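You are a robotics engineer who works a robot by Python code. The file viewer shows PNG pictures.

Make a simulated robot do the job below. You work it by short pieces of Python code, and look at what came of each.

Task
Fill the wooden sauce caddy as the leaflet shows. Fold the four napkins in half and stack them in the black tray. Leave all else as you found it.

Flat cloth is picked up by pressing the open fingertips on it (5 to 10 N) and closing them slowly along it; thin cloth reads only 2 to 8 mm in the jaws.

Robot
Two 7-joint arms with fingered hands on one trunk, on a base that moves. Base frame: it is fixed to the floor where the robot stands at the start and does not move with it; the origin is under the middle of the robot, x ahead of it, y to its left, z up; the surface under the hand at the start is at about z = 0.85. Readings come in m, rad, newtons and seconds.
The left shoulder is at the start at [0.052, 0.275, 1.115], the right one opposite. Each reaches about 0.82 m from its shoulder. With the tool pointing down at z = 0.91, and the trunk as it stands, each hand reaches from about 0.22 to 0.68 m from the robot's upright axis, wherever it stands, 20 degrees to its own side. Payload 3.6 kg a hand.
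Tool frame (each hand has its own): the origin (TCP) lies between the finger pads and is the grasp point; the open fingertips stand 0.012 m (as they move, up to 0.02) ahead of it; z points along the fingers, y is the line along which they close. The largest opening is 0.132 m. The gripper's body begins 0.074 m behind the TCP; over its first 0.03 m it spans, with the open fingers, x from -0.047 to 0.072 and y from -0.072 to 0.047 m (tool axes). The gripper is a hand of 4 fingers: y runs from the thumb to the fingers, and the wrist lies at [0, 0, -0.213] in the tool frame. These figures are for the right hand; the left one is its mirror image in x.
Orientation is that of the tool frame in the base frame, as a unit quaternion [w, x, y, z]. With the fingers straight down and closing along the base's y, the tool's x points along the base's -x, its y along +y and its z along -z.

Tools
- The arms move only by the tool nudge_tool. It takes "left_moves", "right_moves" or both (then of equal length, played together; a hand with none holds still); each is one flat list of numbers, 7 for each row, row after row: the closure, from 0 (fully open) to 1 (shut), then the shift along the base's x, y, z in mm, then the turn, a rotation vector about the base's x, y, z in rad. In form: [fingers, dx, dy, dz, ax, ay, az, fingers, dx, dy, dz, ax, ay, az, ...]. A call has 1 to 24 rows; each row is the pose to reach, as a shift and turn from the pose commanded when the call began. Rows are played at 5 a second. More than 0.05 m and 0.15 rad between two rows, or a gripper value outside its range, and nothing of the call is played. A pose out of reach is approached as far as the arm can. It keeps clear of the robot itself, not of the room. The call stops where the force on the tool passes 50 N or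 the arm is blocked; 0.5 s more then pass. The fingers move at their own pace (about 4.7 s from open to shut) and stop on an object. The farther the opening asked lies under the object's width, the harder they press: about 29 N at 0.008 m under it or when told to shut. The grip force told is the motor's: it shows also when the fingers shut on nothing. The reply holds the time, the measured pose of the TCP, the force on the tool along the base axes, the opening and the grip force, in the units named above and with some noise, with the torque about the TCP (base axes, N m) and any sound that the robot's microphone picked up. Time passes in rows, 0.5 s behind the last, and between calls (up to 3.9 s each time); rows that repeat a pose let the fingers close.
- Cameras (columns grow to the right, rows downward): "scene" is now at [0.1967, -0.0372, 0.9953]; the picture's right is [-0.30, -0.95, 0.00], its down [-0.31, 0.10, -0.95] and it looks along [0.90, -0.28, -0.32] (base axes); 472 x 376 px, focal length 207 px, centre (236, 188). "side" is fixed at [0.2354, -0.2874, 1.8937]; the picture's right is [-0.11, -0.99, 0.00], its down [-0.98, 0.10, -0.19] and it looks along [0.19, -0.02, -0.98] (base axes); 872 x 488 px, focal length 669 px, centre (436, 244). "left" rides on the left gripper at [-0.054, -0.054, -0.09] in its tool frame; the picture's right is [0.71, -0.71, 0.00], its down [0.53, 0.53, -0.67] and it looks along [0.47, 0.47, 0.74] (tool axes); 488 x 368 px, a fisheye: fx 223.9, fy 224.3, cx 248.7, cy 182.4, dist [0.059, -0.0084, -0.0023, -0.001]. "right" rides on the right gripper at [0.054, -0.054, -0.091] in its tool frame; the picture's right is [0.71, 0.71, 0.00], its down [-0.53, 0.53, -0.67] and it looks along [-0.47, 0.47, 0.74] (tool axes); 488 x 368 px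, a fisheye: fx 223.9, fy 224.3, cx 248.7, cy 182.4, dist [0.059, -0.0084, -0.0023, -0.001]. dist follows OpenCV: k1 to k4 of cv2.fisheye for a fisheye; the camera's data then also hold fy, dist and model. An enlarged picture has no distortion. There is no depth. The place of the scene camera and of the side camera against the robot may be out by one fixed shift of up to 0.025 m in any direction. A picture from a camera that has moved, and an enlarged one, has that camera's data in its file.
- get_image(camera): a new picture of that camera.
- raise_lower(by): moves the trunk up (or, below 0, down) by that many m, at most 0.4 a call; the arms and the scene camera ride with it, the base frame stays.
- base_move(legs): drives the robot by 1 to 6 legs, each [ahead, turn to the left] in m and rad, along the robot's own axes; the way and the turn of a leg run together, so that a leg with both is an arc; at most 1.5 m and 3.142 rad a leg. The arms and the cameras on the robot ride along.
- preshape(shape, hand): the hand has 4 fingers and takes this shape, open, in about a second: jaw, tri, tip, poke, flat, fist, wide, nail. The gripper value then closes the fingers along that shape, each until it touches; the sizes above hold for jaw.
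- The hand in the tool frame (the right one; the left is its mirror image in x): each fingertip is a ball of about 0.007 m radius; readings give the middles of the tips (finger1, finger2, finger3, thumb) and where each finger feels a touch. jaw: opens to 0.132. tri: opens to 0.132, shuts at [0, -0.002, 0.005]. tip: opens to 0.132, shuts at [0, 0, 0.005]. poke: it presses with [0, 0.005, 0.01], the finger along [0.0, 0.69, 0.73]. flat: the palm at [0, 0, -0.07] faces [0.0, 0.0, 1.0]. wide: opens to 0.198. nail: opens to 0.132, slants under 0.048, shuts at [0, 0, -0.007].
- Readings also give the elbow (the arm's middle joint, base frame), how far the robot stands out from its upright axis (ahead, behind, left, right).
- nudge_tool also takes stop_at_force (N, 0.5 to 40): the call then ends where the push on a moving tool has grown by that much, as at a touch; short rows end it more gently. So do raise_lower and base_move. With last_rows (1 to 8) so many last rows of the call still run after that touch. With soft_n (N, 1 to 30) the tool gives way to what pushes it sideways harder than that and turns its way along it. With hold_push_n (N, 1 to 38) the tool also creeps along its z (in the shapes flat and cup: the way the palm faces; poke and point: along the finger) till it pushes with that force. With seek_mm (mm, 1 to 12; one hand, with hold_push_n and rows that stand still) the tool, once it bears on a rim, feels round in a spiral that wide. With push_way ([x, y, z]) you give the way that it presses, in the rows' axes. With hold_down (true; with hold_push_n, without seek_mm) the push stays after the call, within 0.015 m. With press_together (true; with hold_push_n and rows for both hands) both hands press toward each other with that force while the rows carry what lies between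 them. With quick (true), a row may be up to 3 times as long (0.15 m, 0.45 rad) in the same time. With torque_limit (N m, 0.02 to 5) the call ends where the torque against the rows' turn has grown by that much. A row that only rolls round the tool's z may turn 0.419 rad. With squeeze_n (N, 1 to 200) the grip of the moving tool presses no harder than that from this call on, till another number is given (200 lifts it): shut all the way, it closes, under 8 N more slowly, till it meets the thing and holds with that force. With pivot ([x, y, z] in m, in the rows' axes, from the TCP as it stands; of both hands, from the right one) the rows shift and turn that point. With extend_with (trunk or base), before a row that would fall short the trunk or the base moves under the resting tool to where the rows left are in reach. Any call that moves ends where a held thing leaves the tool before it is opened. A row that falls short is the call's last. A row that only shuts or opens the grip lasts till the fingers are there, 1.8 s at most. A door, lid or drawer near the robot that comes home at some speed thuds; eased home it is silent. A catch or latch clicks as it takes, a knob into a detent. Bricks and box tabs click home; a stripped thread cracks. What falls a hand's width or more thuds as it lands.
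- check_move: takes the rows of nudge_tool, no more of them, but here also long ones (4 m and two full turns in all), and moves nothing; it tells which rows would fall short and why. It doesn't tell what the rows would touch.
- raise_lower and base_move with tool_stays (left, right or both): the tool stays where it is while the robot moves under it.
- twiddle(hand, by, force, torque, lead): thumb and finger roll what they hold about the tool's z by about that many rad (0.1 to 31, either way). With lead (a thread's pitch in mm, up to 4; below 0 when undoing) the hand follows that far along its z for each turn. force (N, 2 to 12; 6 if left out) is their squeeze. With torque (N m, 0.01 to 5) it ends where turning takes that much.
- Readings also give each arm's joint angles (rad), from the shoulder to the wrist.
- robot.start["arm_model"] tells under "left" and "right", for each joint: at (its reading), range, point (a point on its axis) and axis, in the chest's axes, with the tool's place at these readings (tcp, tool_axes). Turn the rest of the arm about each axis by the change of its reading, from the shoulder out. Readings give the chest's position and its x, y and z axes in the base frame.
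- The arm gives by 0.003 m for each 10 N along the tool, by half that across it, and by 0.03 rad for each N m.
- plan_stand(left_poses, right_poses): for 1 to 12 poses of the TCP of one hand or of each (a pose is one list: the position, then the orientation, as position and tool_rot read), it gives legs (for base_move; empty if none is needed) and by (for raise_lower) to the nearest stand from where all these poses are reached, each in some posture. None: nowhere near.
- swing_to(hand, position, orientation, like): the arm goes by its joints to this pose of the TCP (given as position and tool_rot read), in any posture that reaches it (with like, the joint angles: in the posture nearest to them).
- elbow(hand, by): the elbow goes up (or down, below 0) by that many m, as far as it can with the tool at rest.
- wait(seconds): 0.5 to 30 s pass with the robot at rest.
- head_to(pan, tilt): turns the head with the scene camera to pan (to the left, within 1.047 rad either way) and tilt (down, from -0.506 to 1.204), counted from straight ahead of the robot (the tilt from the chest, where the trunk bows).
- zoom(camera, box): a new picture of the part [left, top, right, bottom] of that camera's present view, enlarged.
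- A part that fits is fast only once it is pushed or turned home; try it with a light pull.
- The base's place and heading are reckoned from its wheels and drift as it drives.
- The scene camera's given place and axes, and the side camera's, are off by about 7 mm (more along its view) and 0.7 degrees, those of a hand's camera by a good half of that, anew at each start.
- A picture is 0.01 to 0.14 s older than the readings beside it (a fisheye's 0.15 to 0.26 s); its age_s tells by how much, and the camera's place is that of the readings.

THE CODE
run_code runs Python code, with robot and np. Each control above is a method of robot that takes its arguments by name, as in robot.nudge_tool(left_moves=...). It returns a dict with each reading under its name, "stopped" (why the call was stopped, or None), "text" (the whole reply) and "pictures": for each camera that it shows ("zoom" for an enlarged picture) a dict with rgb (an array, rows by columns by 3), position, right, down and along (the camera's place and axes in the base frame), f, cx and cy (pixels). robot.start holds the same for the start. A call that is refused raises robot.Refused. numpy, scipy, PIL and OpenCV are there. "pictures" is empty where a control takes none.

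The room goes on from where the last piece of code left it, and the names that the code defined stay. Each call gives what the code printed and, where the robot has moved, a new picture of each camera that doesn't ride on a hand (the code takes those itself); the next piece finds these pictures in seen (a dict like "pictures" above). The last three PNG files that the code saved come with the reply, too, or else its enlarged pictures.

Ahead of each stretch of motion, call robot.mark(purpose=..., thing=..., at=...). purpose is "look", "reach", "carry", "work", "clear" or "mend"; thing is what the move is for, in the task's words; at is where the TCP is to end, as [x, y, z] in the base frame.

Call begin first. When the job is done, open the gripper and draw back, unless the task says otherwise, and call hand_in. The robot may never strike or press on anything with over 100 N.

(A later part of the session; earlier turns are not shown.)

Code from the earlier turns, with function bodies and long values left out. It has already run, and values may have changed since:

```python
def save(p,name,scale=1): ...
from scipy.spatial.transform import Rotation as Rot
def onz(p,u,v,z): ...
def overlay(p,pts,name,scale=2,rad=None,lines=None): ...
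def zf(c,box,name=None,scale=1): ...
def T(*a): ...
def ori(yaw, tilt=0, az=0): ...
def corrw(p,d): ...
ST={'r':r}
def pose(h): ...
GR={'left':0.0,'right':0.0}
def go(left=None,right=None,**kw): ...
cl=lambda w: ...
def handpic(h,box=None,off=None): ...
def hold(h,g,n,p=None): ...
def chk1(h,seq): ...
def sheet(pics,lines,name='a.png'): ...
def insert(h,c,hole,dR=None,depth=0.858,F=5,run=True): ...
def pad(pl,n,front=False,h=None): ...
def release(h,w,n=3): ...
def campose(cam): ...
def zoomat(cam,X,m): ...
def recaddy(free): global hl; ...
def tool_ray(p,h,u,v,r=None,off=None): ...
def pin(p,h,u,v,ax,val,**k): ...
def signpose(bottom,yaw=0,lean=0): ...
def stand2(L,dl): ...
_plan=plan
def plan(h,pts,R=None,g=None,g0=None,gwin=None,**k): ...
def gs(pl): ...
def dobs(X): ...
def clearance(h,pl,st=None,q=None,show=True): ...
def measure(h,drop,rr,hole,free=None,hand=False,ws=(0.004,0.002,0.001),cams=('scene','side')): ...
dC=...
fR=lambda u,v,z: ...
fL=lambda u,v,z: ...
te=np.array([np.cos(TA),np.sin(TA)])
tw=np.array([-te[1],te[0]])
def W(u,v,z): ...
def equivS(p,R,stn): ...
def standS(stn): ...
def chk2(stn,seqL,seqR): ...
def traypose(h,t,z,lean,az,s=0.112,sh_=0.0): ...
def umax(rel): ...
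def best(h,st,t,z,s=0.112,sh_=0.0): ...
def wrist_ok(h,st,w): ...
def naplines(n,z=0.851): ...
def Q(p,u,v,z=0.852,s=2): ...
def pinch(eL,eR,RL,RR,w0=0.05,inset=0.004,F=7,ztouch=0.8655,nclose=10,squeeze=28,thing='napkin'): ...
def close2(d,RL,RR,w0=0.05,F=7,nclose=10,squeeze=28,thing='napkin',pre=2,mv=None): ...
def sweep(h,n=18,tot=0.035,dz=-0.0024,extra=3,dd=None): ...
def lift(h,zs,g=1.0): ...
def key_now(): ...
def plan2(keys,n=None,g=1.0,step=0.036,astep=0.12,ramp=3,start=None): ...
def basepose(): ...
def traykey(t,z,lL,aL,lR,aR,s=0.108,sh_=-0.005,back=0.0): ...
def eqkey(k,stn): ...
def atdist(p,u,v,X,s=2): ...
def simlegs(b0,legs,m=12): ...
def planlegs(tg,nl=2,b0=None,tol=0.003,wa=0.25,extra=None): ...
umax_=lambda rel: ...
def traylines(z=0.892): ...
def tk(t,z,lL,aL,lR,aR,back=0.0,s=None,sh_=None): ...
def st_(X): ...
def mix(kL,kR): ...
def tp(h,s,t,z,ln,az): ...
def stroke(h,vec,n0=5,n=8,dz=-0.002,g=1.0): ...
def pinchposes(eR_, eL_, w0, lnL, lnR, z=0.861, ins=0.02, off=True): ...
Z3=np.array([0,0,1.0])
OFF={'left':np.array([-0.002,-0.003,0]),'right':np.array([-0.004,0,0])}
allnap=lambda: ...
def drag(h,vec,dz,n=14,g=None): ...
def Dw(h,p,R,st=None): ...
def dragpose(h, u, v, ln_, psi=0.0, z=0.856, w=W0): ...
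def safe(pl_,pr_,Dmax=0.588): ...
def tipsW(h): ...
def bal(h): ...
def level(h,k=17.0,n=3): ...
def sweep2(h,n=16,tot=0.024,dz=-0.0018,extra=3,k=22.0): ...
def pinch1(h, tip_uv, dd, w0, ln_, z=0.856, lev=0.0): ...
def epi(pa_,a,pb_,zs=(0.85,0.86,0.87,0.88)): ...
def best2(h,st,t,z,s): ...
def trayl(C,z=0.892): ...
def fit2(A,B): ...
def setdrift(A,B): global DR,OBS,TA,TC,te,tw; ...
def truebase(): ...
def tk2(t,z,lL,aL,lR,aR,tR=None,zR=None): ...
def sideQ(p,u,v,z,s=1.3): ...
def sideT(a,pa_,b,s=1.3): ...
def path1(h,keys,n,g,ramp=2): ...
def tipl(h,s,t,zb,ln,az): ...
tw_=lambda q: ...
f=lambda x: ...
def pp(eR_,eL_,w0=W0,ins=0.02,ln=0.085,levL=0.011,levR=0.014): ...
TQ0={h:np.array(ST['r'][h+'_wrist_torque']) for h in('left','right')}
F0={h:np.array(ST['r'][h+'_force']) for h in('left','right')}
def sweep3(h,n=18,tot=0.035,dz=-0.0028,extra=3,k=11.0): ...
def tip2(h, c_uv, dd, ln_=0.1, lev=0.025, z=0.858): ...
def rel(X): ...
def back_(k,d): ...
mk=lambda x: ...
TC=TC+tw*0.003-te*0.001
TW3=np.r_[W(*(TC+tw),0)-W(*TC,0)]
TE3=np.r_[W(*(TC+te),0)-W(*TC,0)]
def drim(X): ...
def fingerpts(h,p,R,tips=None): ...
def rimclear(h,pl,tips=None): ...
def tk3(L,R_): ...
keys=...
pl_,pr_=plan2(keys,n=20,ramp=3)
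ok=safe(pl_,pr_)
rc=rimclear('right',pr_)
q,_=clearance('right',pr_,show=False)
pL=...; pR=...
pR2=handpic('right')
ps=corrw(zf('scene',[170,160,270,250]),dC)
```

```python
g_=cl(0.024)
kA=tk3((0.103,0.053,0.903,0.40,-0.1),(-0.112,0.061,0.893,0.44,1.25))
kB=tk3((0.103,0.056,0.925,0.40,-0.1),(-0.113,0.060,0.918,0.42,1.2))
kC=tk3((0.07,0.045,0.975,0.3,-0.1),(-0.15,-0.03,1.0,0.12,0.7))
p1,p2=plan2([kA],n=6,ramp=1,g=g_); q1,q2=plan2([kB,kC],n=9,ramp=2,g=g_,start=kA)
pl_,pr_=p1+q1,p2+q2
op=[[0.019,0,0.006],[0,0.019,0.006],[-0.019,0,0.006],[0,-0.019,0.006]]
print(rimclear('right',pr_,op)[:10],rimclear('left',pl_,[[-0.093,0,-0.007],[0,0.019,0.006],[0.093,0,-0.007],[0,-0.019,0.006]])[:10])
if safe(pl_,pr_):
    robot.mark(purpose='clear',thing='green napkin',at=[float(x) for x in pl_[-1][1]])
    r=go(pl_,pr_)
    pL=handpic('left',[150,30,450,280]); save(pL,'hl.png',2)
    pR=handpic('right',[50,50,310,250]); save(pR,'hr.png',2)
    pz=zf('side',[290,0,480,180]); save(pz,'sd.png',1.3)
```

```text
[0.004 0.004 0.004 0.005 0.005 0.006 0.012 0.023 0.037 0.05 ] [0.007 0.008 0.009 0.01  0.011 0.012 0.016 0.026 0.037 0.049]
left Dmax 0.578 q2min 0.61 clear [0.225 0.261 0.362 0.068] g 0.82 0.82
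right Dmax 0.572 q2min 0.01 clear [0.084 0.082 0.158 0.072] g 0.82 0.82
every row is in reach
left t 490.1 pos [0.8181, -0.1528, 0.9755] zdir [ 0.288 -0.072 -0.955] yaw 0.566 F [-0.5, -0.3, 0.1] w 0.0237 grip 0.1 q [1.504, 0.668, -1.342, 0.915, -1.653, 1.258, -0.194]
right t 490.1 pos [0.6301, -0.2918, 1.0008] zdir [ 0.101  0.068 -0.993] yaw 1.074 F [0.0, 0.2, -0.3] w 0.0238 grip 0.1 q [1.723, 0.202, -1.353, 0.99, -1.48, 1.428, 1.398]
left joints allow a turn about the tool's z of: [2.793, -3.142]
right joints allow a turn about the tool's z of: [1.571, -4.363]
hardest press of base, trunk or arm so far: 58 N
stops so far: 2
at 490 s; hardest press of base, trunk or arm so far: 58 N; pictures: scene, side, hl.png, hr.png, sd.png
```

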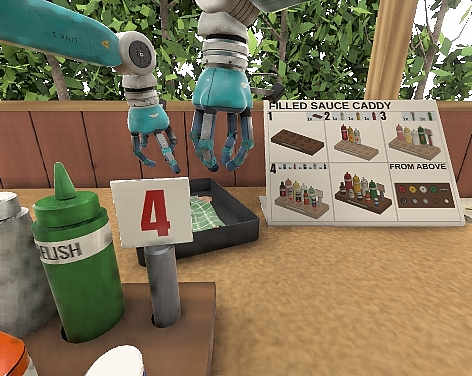

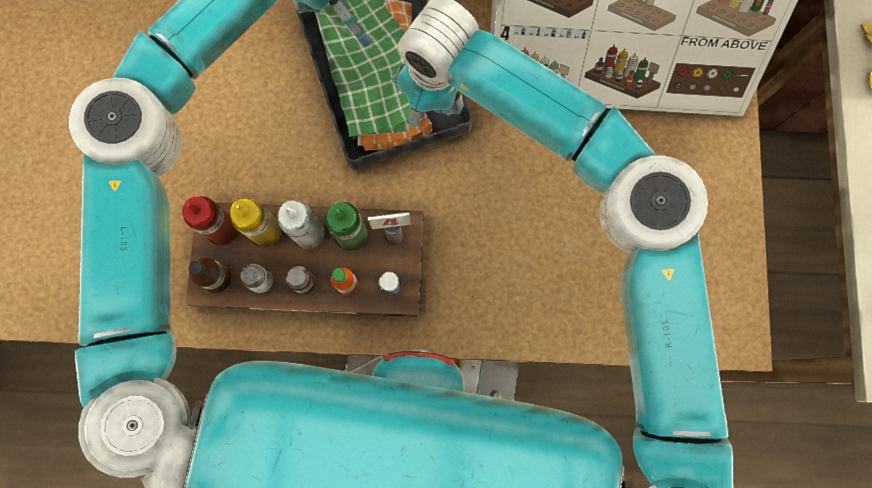

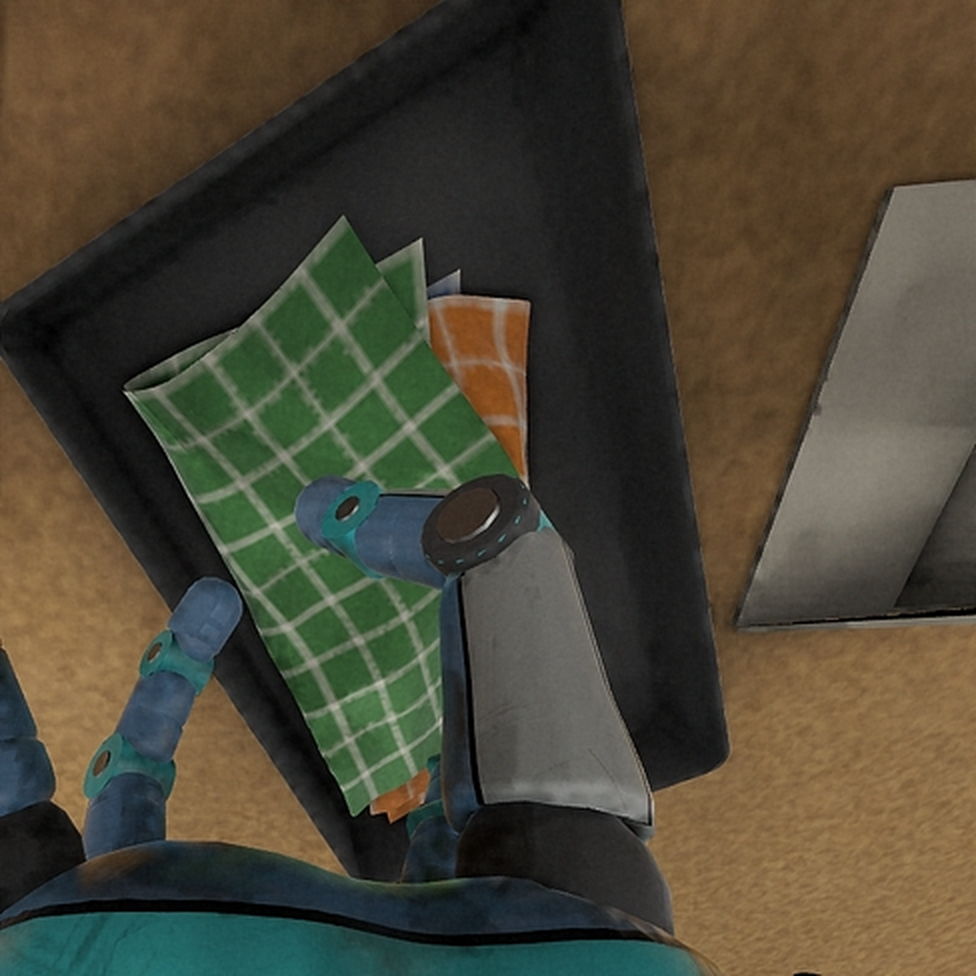

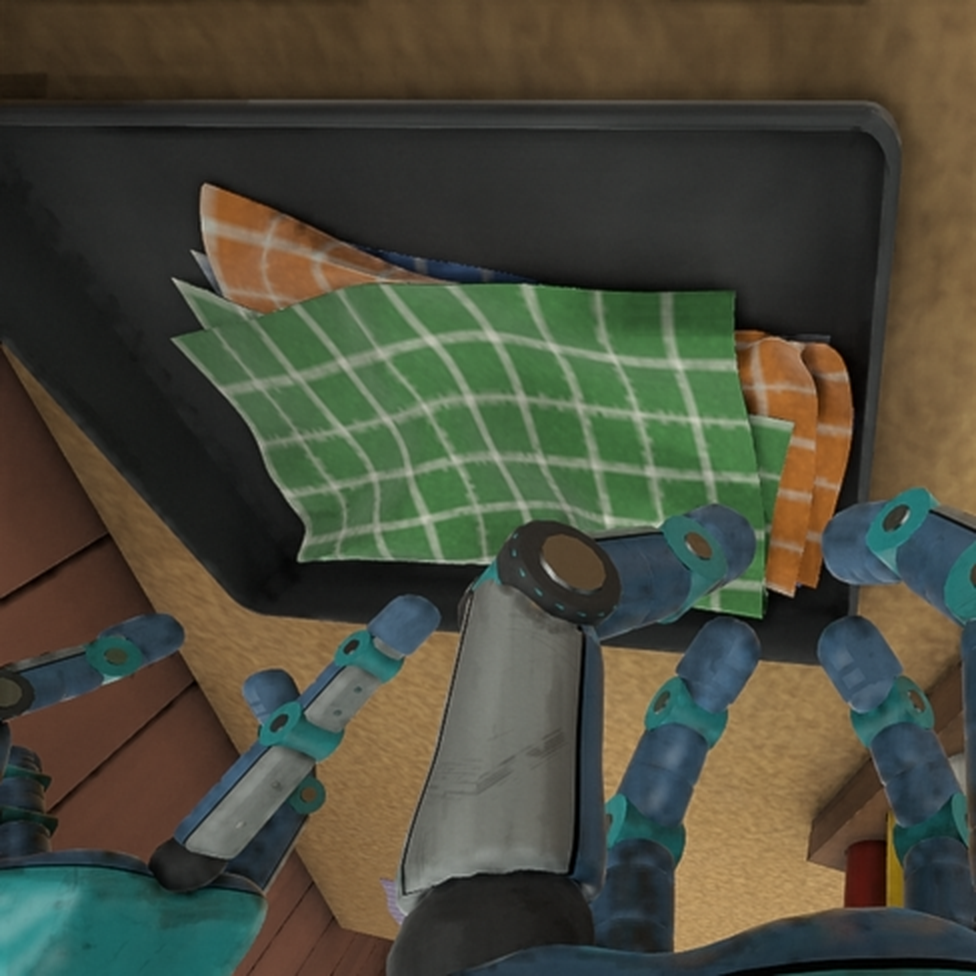

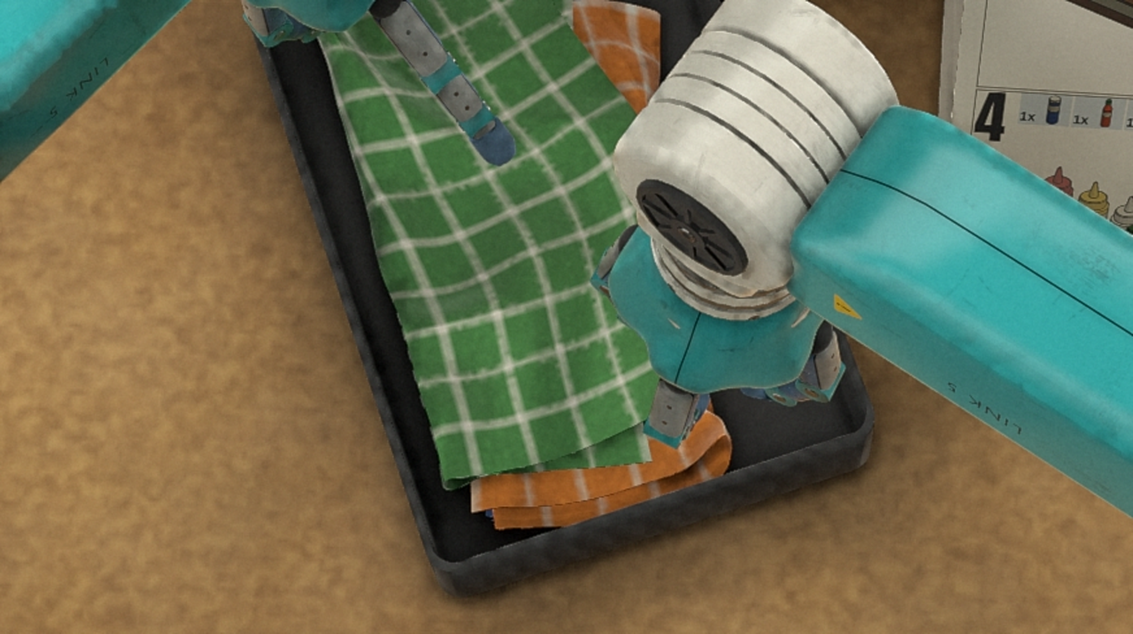

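```python
for nm,a,b in(('far top',(343,214),(171,340)),('far bottom',(422,236),(172,277)),('far fold',(124,388),(299,561)),('near fold',(351,815),(765,617))):
    X,e=T((pL,2,*a),(pR,2,*b)); print(nm,st_(X),X[2].round(3),e)
def sT(a,p,b):
    return sideT(a,p,b)
print('near bottom',sT((651,461),pR,(795,422)),'near fold',sT((444,487),pR,(765,617)),'edge cross',sT((527,470),pR,(768,520)),'l8c9',sT((626,383),pR,(698,419)))
for nm,a,z in(('near top',(735,291),0.862),('l9 edge',(739,371),0.868),('l8 edge',(748,424),0.872),('l7 edge',(758,480),0.872),('l8c9',(698,419),0.872),('l7c9',(708,476),0.872),('near bottom',(795,422),0.872)): print(nm,st_(onz(pR,a[0]/2,a[1]/2,z)))
for nm,a in(('l5c9',(463,427)),('l6c9',(516,416)),('l7c9',(573,404)),('l8c9',(626,383)),('l5 edge',(474,476)),('l6 edge',(530,466)),('l7 edge',(585,447)),('bottom corner',(651,461)),('bottom l1 edge',(590,467))): print(nm,st_(W(*sideQ(pz,*a,0.872),0)))
```

```text
far top [ 0.1423 -0.028 ] 0.849 [3.1 3.1]
far bottom [ 0.1218 -0.0525] 0.849 [3. 3.]
far fold [0.1296 0.0751] 0.87 [2.2 2.2]
near fold [-0.1203  0.0871] 0.874 [0.6 0.6]
near bottom (array([-0.1344, -0.0091]), np.float64(0.863), np.float64(0.0042)) near fold (array([-0.1213,  0.0839]), np.float64(0.878), np.float64(0.0034)) edge cross (array([-0.1203,  0.0444]), np.float64(0.853), np.float64(0.0081)) l8c9 (array([-0.0957, -0.0093]), np.float64(0.865), np.float64(0.0036))
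near top [-0.1134 -0.0547]
l9 edge [-0.1142 -0.0299]
l8 edge [-0.1172 -0.0116]
l7 edge [-0.1201  0.0123]
l8c9 [-0.0977 -0.0126]
l7c9 [-0.0991  0.0118]
near bottom [-0.1355 -0.0133]
l5c9 [-0.0913  0.0679]
l6c9 [-0.094   0.0438]
l7c9 [-0.0968  0.0178]
l8c9 [-0.095  -0.0079]
l5 edge [-0.115   0.0703]
l6 edge [-0.1186  0.0451]
l7 edge [-0.118   0.0191]
bottom corner [-0.1339 -0.0068]
bottom l1 edge [-0.1277  0.0199]
at 490 s; hardest press of base, trunk or arm so far: 58 N; pictures: none, as the robot has not moved
```

```python
def two(P1,P2,z,tilt=0.0,side=0.06):
    # thumb ball at P1, finger2 ball at P2 (tray coordinates); tilt>0 lowers the thumb; side raises the spare finger at +s
    A=W(*(TC+te*P1[0]+tw*P1[1]),z); B=W(*(TC+te*P2[0]+tw*P2[1]),z); y=(B-A)/np.linalg.norm(B-A); x=np.cross(y,Z3)
    R=Rot.from_rotvec(x*tilt)*Rot.from_rotvec(-y*side)*ori(np.arctan2(y[1],y[0])-np.pi/2)
    return (A+B)/2-R.apply([0,0,0.0055])-OFF['left'],R,np.linalg.norm(B-A)-0.014
P1,P2=np.array([-0.126,-0.002]),np.array([-0.103,0.038])
p,R,w=two(P1,P2,0.886,tilt=0.0); print(w,[(st_(x),x[2].round(3)) for x in fingerpts('left',p,R,[[-0.093,0,-0.007],[0,w/2+.007,0.006],[0.093,0,-0.007],[0,-w/2-.007,0.006]])[::7]])
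kR=tp('right',-0.235,-0.15,1.06,0.05,0.4)
k1=(p+0.07*Z3+TE3*0.05,R)+tp('right',-0.225,-0.135,1.055,0.06,0.4)
k2=(p+0.025*Z3+TE3*0.004,R)+tp('right',-0.233,-0.148,1.059,0.05,0.4)
pl_,pr_=plan2([k1,k2,(p,R)+kR],n=13,ramp=2,g=cl(w)); pr_=[(cl(0.024),a,b) for _,a,b in pr_]
ok=safe(pl_,pr_); print(rimclear('left',pl_))
if ok and clearance('left',pl_,show=False)[1].min()>0.02:
    robot.mark(purpose='mend',thing='green napkin',at=[float(x) for x in pl_[-1][1]])
    r=go(pl_,pr_); print(r['left_fingertips'])
    pL=handpic('left',[170,60,390,260]); overlay(pL,list(tipsW('left'))+[np.r_[t[:2],0.868] for t in tipsW('left')[[1,3]]],'hl.png',2)
    pR=handpic('right',[110,100,270,230]); overlay(pR,list(tipsW('left'))+[np.r_[t[:2],0.868] for t in tipsW('left')[[1,3]]],'hr.png',2)
    pz=zf('side',[290,0,480,180]); save(pz,'sd.png',1.3)
```

```text
0.03214108798023729 [(array([-0.0347, -0.0279]), np.float64(0.904)), (array([-0.103,  0.038]), np.float64(0.886)), (array([-0.1956,  0.0646]), np.float64(0.893)), (array([-0.126, -0.002]), np.float64(0.886))]
left Dmax 0.569 q2min 0.6 clear [0.111 0.104 0.202 0.078] g 0.76 0.76
right Dmax 0.554 q2min 0.22 clear [0.124 0.106 0.205 0.184] g 0.82 0.82
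every row is in reach
[0.078 0.082 0.087 0.091 0.093 0.092 0.089 0.083 0.07  0.052 0.034 0.023 0.018]
left t 493.1 pos [0.6483, -0.2323, 0.8908] zdir [ 0.051 -0.014 -0.999] yaw -0.231 F [-0.3, 0.2, 0.5] w 0.0314 grip 0.1 q [1.421, 0.614, -1.41, 1.395, -1.653, 1.356, -0.515]
right t 493.1 pos [0.5837, -0.4302, 1.0588] zdir [ 0.05   0.014 -0.999] yaw 1.075 F [-0.1, 0.2, 0.0] w 0.0238 grip 0.0 q [1.714, 0.648, -1.314, 1.424, -1.398, 1.569, 1.408]
left joints allow a turn about the tool's z of: [2.443, -3.491]
right joints allow a turn about the tool's z of: [1.571, -4.363]
hardest press of base, trunk or arm so far: 58 N
stops so far: 2
[[-0.0945, 0.0004, -0.0077], [0.0004, 0.0214, 0.0046], [0.0906, -0.0002, -0.0052], [0.0005, -0.0235, 0.0059]]
at 493 s; hardest press of base, trunk or arm so far: 58 N; pictures: scene, side, hl.png, hr.png, sd.png
```

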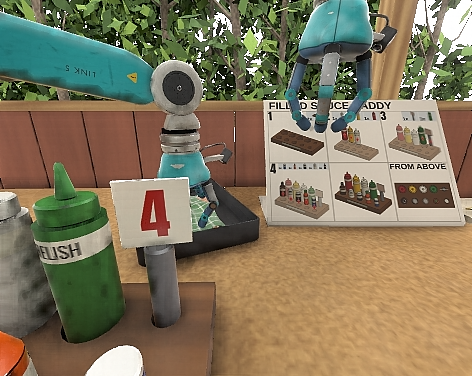

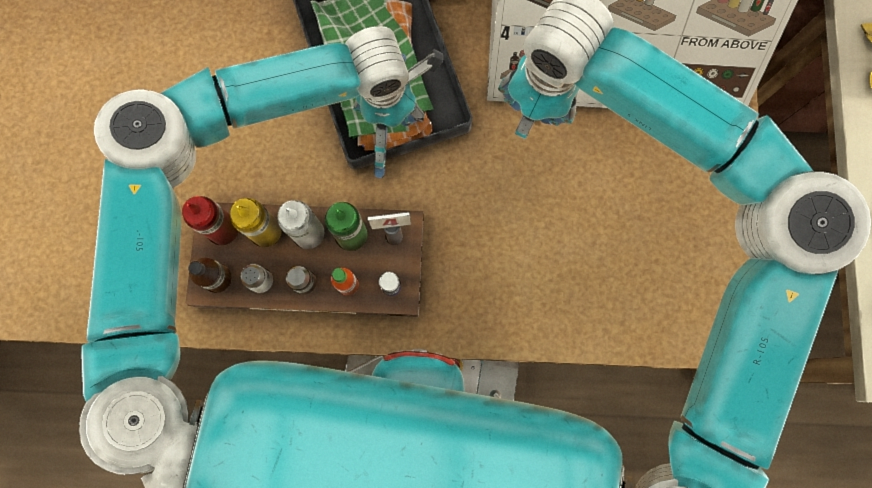

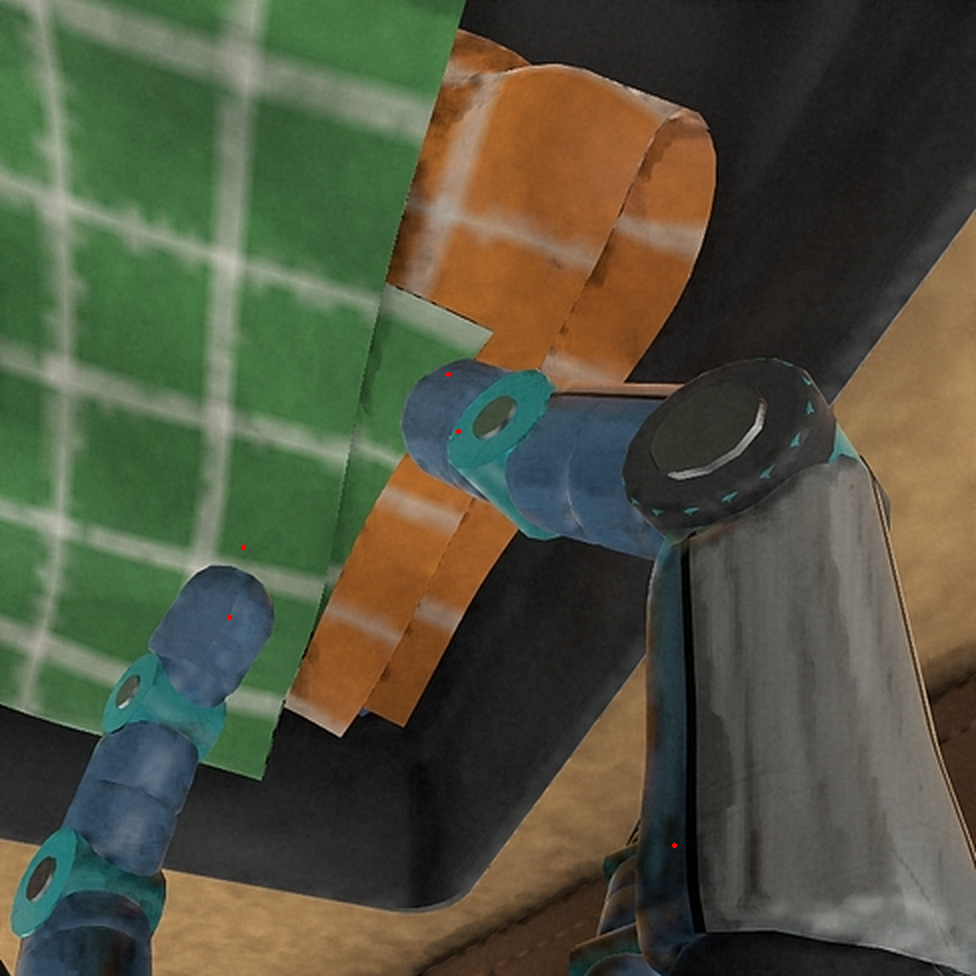

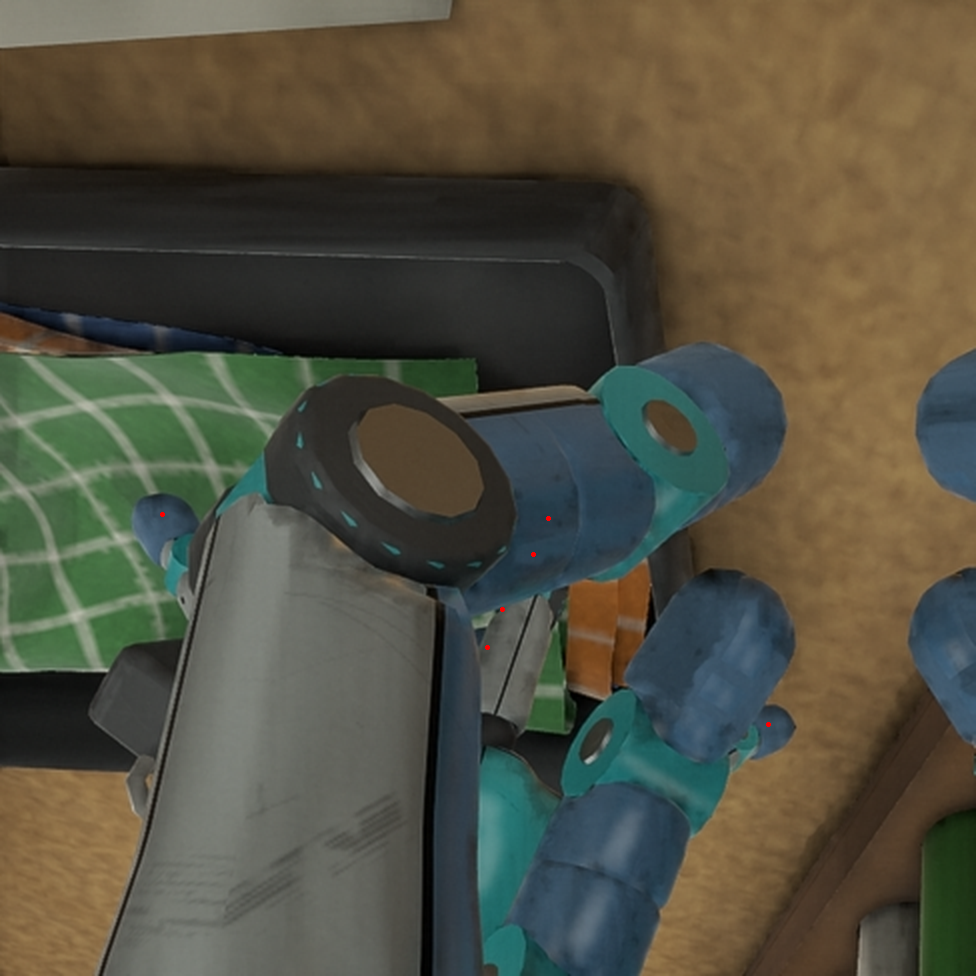

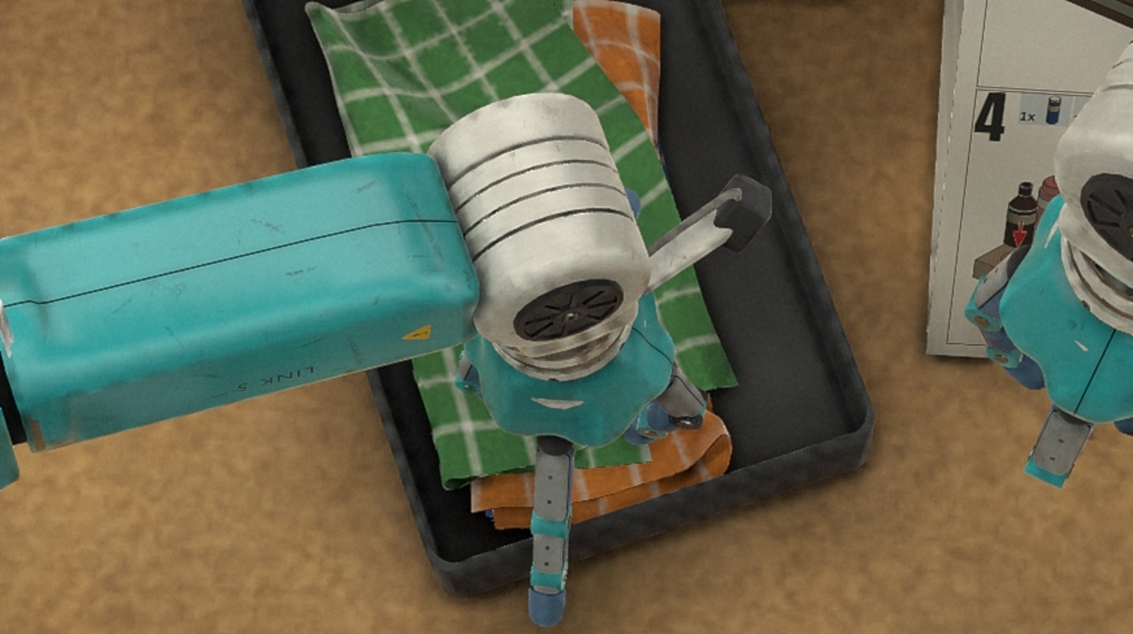

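```python
TQ0['left']=np.array(ST['r']['left_wrist_torque']); F0['left']=np.array(ST['r']['left_force'])
P1=P1+[0.0025,0.001]; P2=P2+[0.0025,0.001]
p,R,w=two(P1,P2,0.869,tilt=0.0)
def copy_(h='left'):
    r=ST['r']; F=np.array(r[h+'_force'])-F0[h]; tq=np.array(r[h+'_wrist_torque'])-TQ0[h]
    cp_=np.array([(-0.012*F[0]-tq[1])/F[2],(tq[0]-0.012*F[1])/F[2],0]); R=pose(h)[1]
    print('Fz',F[2].round(1),'cop y (finger2 +)',(cp_@R.apply([0,1,0])).round(4),'cop x',(cp_@R.apply([1,0,0])).round(4),r[h+'_fingertips']); return cp_@R.apply([0,1,0]),F[2]
pl_=_plan('left',[p],R,cl(w),n=4,ramp=1); print(rimclear('left',pl_))
robot.mark(purpose='mend',thing='green napkin',at=[float(x) for x in p])
r=go(pl_,None)
r=go(hold('left',cl(w),6),None,hold_push_n=7); copy_()
pL=handpic('left',[170,60,390,260]); overlay(pL,list(tipsW('left')),'hl.png',2)
```

```text
[0.016 0.012 0.009 0.007]
left t 494.1 pos [0.6508, -0.2301, 0.8749] zdir [ 0.059 -0.015 -0.998] yaw -0.231 F [-0.5, 0.0, 0.3] w 0.0314 grip 0.2 q [1.396, 0.606, -1.424, 1.379, -1.676, 1.328, -0.52]
left joints allow a turn about the tool's z of: [2.443, -3.491]
hardest press of base, trunk or arm so far: 58 N
stops so far: 2
left t 495.8 pos [0.6517, -0.2306, 0.867] zdir [ 0.061 -0.015 -0.998] yaw -0.231 F [-1.6, 0.2, 6.5] w 0.0323 grip 0.2 q [1.386, 0.595, -1.429, 1.363, -1.686, 1.314, -0.525]
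left joints allow a turn about the tool's z of: [2.443, -3.491]
hardest press of base, trunk or arm so far: 58 N
stops so far: 2
Fz 6.0 cop y (finger2 +) 0.0106 cop x -0.0087 [[-0.0945, 0.0004, -0.0077], [0.0004, 0.0214, 0.0046], [0.0967, -0.0003, -0.0092], [0.0011, -0.0226, 0.0053]]
at 496 s; hardest press of base, trunk or arm so far: 58 N; pictures: scene, side, hl.png
```

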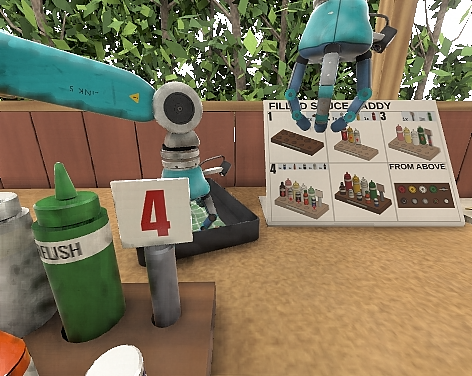

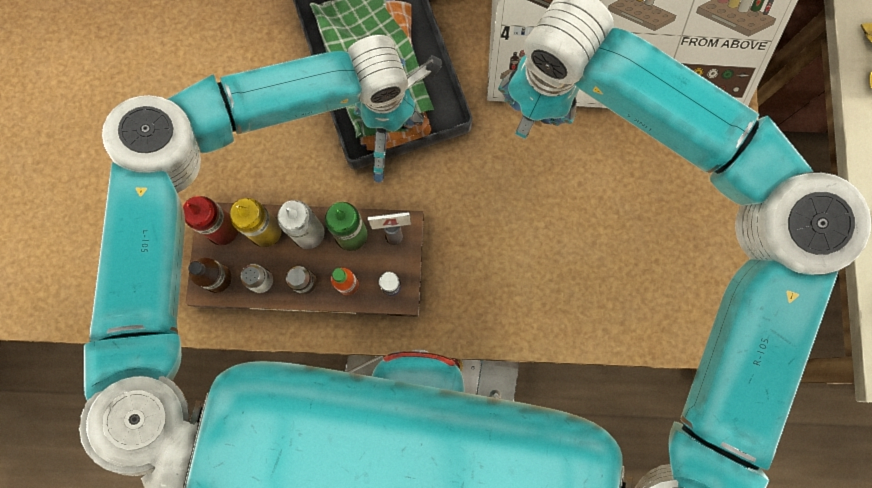

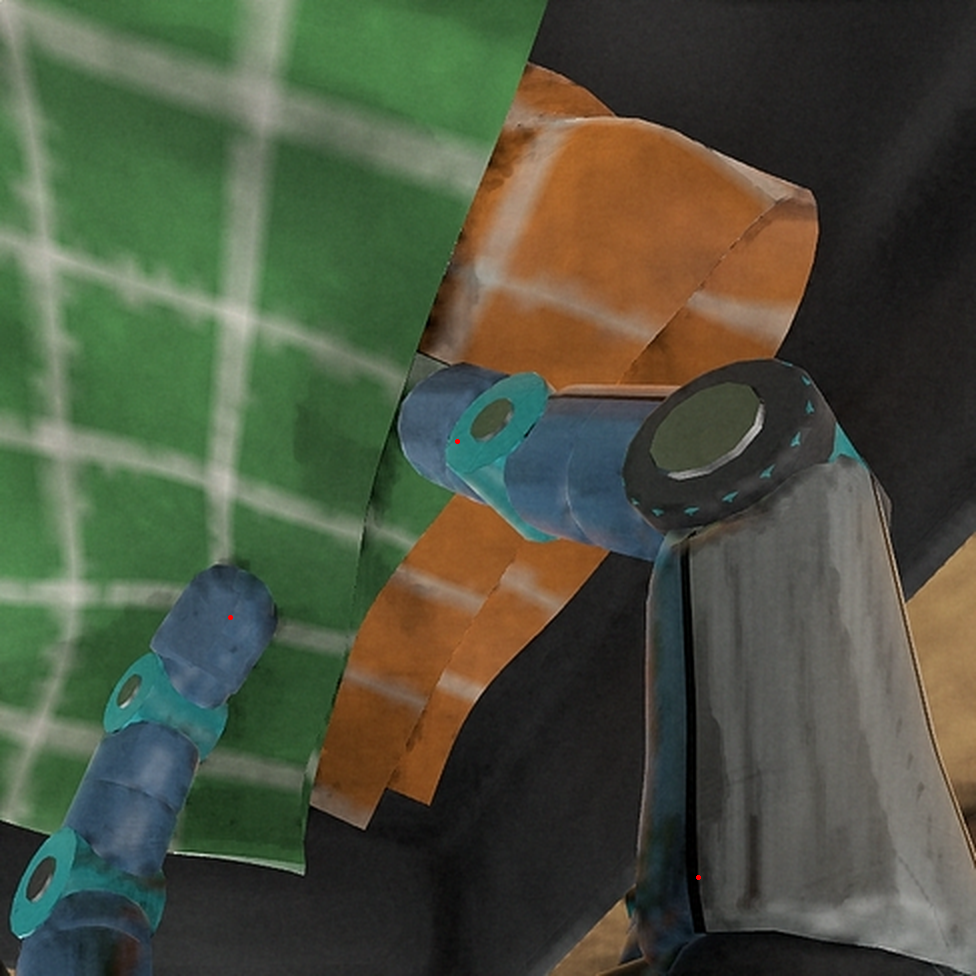

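```python
p0,R0=pose('left'); zb=(p0+R0.apply([0,0,0.0055]))[2]
E1,E2=np.array([-0.122,-0.026]),np.array([-0.105,0.059])
pl_=[]
pa_,Ra_,_=two(P1,P2,zb,tilt=0.0); off_=p0-pa_
for f in [0,0]+list(np.linspace(0,1,11)[1:])+[1]*4:
    p,R,w_=two(P1+(E1-P1)*f,P2+(E2-P2)*f,zb,tilt=0.028-0.008*f)
    wl=two(P1+(E1-P1)*min(1,f*1.25),P2+(E2-P2)*min(1,f*1.25),zb)[2]
    pl_.append((cl(wl),p+off_*[1,1,0],R))
print(rimclear('left',pl_,[[-0.093,0,-0.007],[0,0.043,0.006],[0.093,0,-0.007],[0,-0.043,0.006]]))
if safe(pl_,None):
    robot.mark(purpose='mend',thing='green napkin',at=[float(x) for x in pl_[-1][1]])
    r=go(pl_,None,hold_push_n=7); copy_()
    pL=handpic('left',[150,30,400,270]); overlay(pL,list(tipsW('left')),'hl.png',2)
    pz=zf('side',[290,0,480,180]); save(pz,'sd.png',1.3)
```

```text
[0.004 0.004 0.006 0.008 0.009 0.01  0.011 0.011 0.012 0.012 0.012 0.012 0.012 0.012 0.012 0.012]
left Dmax 0.512 q2min 0.56 clear [0.112 0.107 0.205 0.064] g 0.76 0.45
every row is in reach
left t 499.4 pos [0.6517, -0.2328, 0.8675] zdir [ 0.065  0.035 -0.997] yaw 0.081 F [1.2, -0.3, 7.5] w 0.072 grip 0.1 q [1.4, 0.56, -1.435, 1.33, -1.7, 1.361, -0.208]
left joints allow a turn about the tool's z of: [2.793, -3.665]
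hardest press of base, trunk or arm so far: 58 N
stops so far: 2
Fz 7.0 cop y (finger2 +) 0.0444 cop x -0.0109 [[-0.0945, 0.0004, -0.0077], [0.0003, 0.0422, 0.0052], [0.0959, 0.0, -0.0098], [0.0003, -0.0433, 0.0049]]
at 499 s; hardest press of base, trunk or arm so far: 58 N; pictures: scene, side, hl.png, sd.png
```

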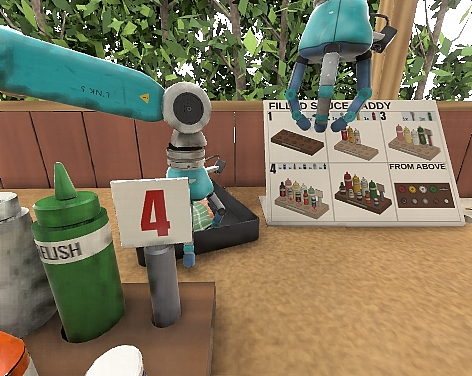

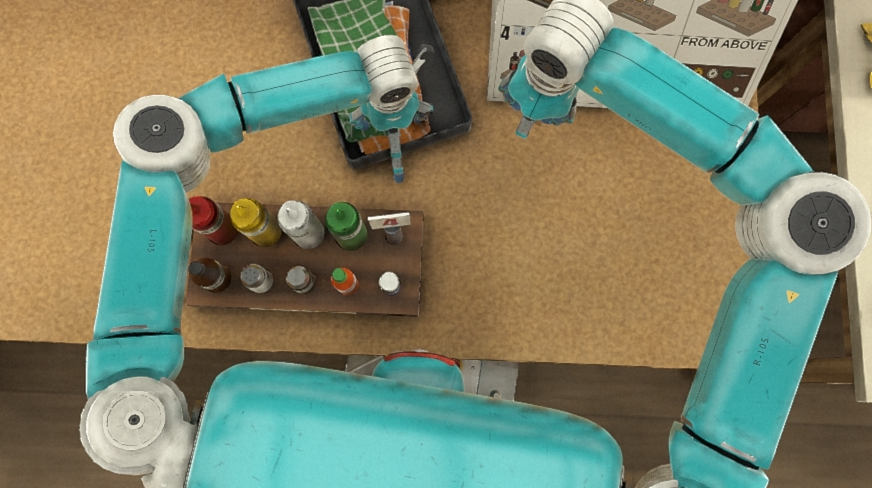

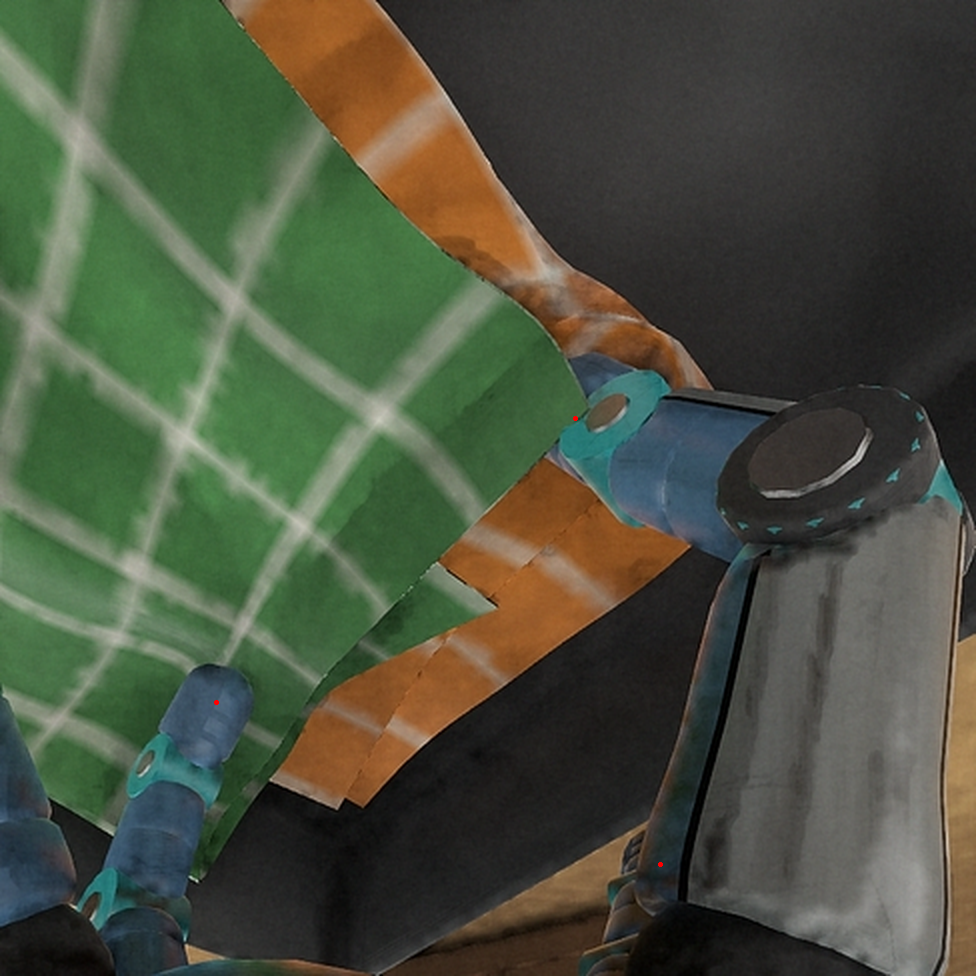

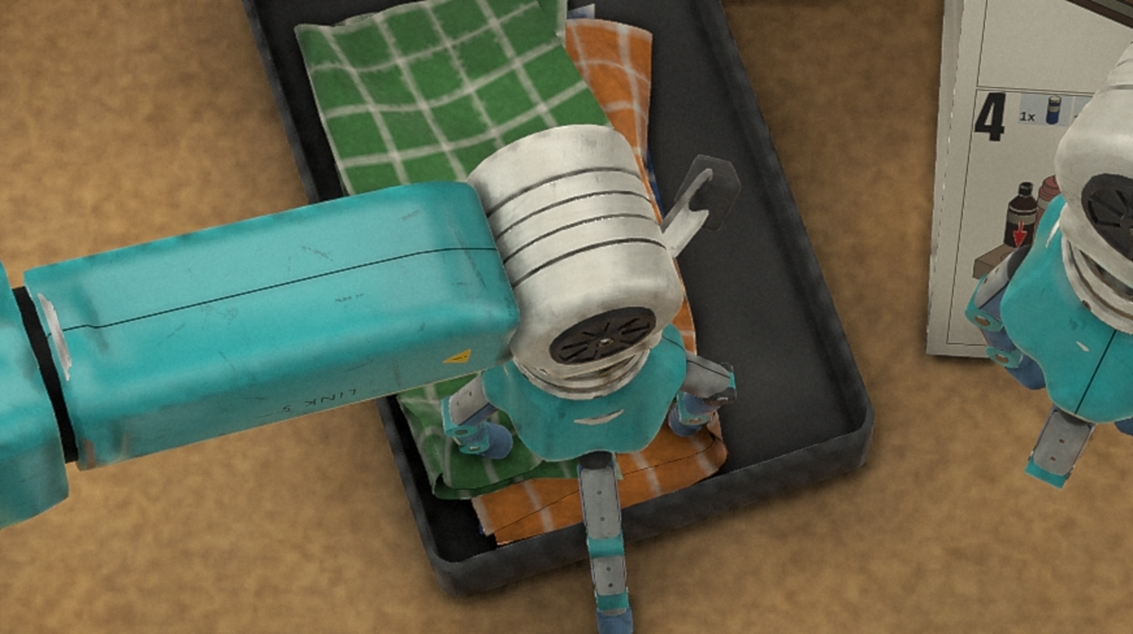

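```python
p0,R0=pose('left')
pl_=[(GR['left'],p0+Z3*z-TW3*d,R0) for z,d in((0.003,0.0),(0.010,0.003),(0.021,0.008),(0.032,0.012),(0.04,0.014))]
print(rimclear('left',pl_))
robot.mark(purpose='mend',thing='green napkin',at=[float(x) for x in pl_[-1][1]])
r=go(pl_,None)
pL=handpic('left',[130,0,400,260]); save(pL,'hl.png',2)
pR=handpic('right',[80,100,260,230]); save(pR,'hr.png',2)
pz=zf('side',[290,0,480,180]); save(pz,'sd.png',1.3)
```

```text
[0.015 0.017 0.024 0.026 0.028]
left t 500.9 pos [0.6549, -0.2463, 0.9043] zdir [ 0.063  0.027 -0.998] yaw 0.083 F [-0.3, 0.0, 0.2] w 0.0722 grip 0.1 q [1.459, 0.552, -1.4, 1.312, -1.651, 1.415, -0.213]
left joints allow a turn about the tool's z of: [2.793, -3.142]
hardest press of base, trunk or arm so far: 58 N
stops so far: 2
at 501 s; hardest press of base, trunk or arm so far: 58 N; pictures: scene, side, hl.png, hr.png, sd.png
```

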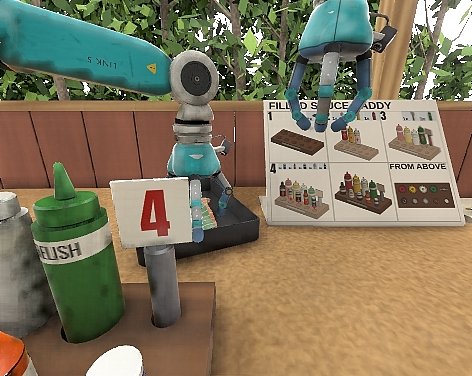

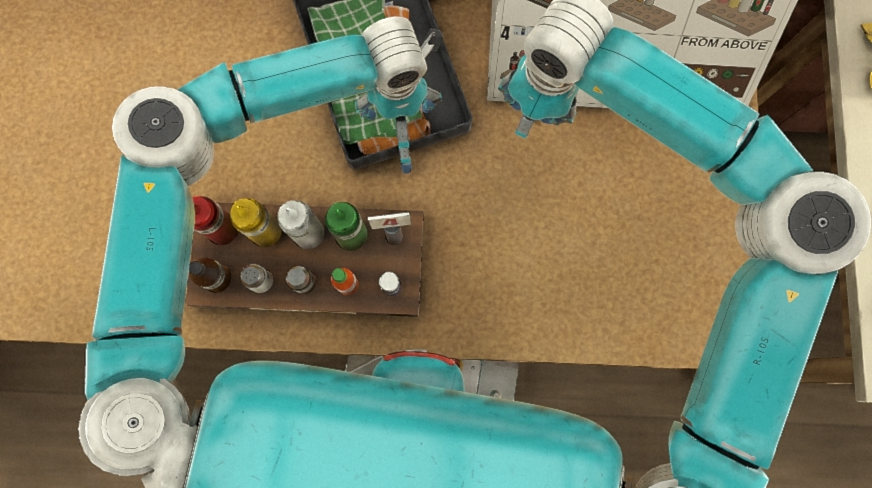

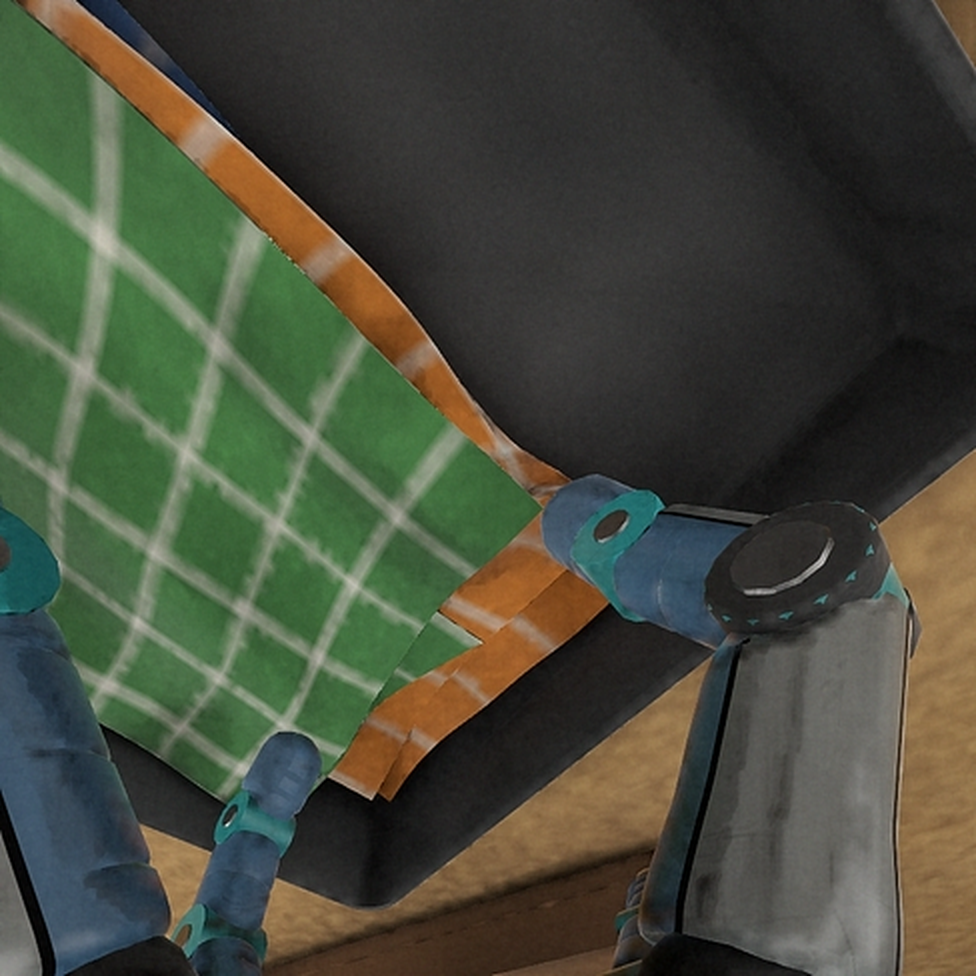

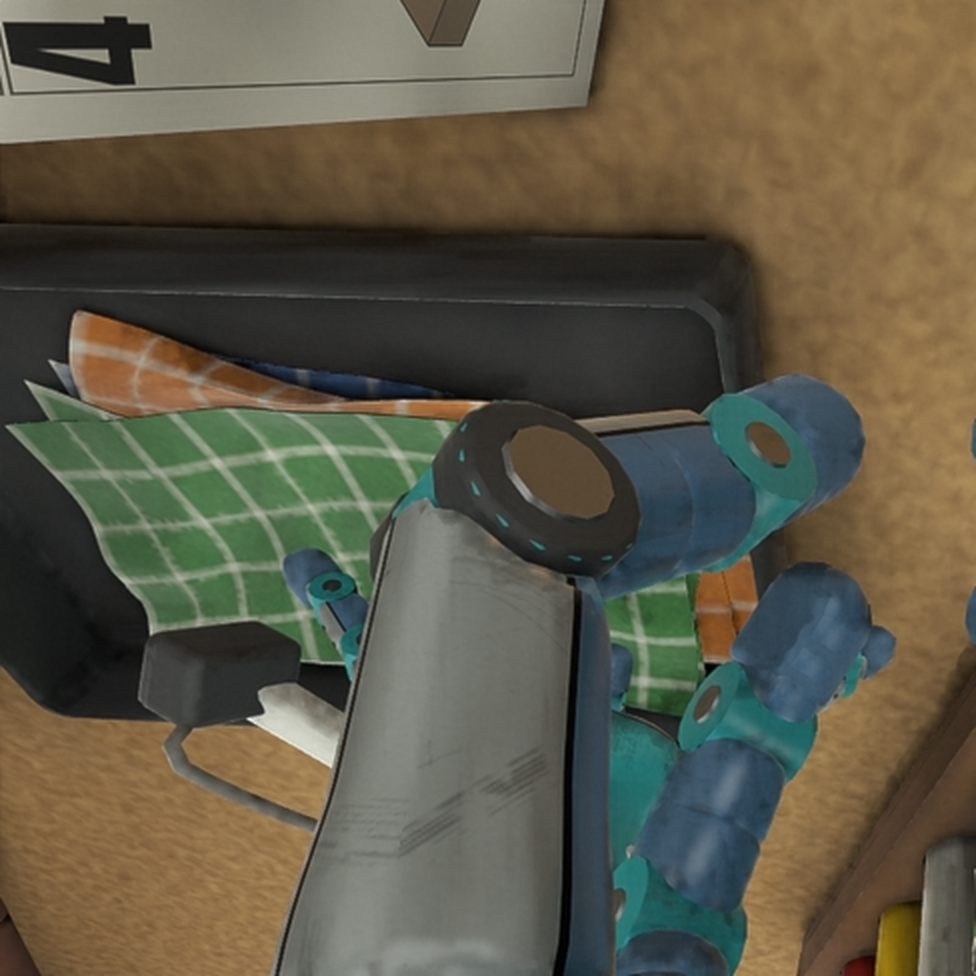

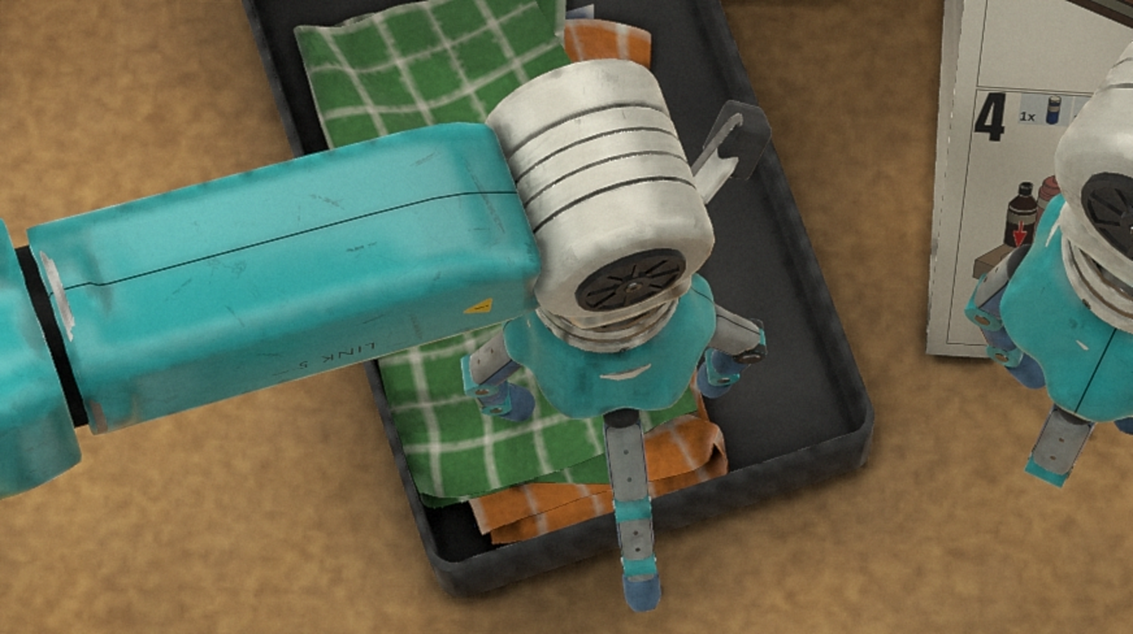

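```python
for nm,a in(('top corner',(543,511)),('bottom corner',(483,643)),('bottom hem at top edge',(441,610)),('edge cross',(368,714)),('orange hem corner',(376,798))):
    print(nm,st_(onz(pL,a[0]/2,a[1]/2,0.868)))
for nm,a in(('top corner',(697,411)),('bottom edge',(603,484)),('fold near',(432,503)),('fold far',(297,28)),('orange fold near',(722,425)),('orange hem',(481,532)),('orange far fold',(651,32))): print(nm,st_(W(*sideQ(pz,*a,0.87),0)))
print('far',st_(onz(pR,7/2,426/2,0.862)),st_(onz(pR,24/2,380/2,0.858)))
```

```text
top corner [-0.1239 -0.0315]
bottom corner [-0.1346  0.0036]
bottom hem at top edge [-0.1198  0.002 ]
edge cross [-0.1224  0.043 ]
orange hem corner [-0.1438  0.0738]
top corner [-0.1173 -0.0341]
bottom edge [-0.1365  0.0168]
fold near [-0.1202  0.0918]
fold far [0.1223 0.0818]
orange fold near [-0.1272 -0.0426]
orange hem [-0.1403  0.0752]
orange far fold [ 0.0669 -0.0736]
far [ 0.1149 -0.0327] [ 0.1003 -0.0499]
at 501 s; hardest press of base, trunk or arm so far: 58 N; pictures: none, as the robot has not moved
```

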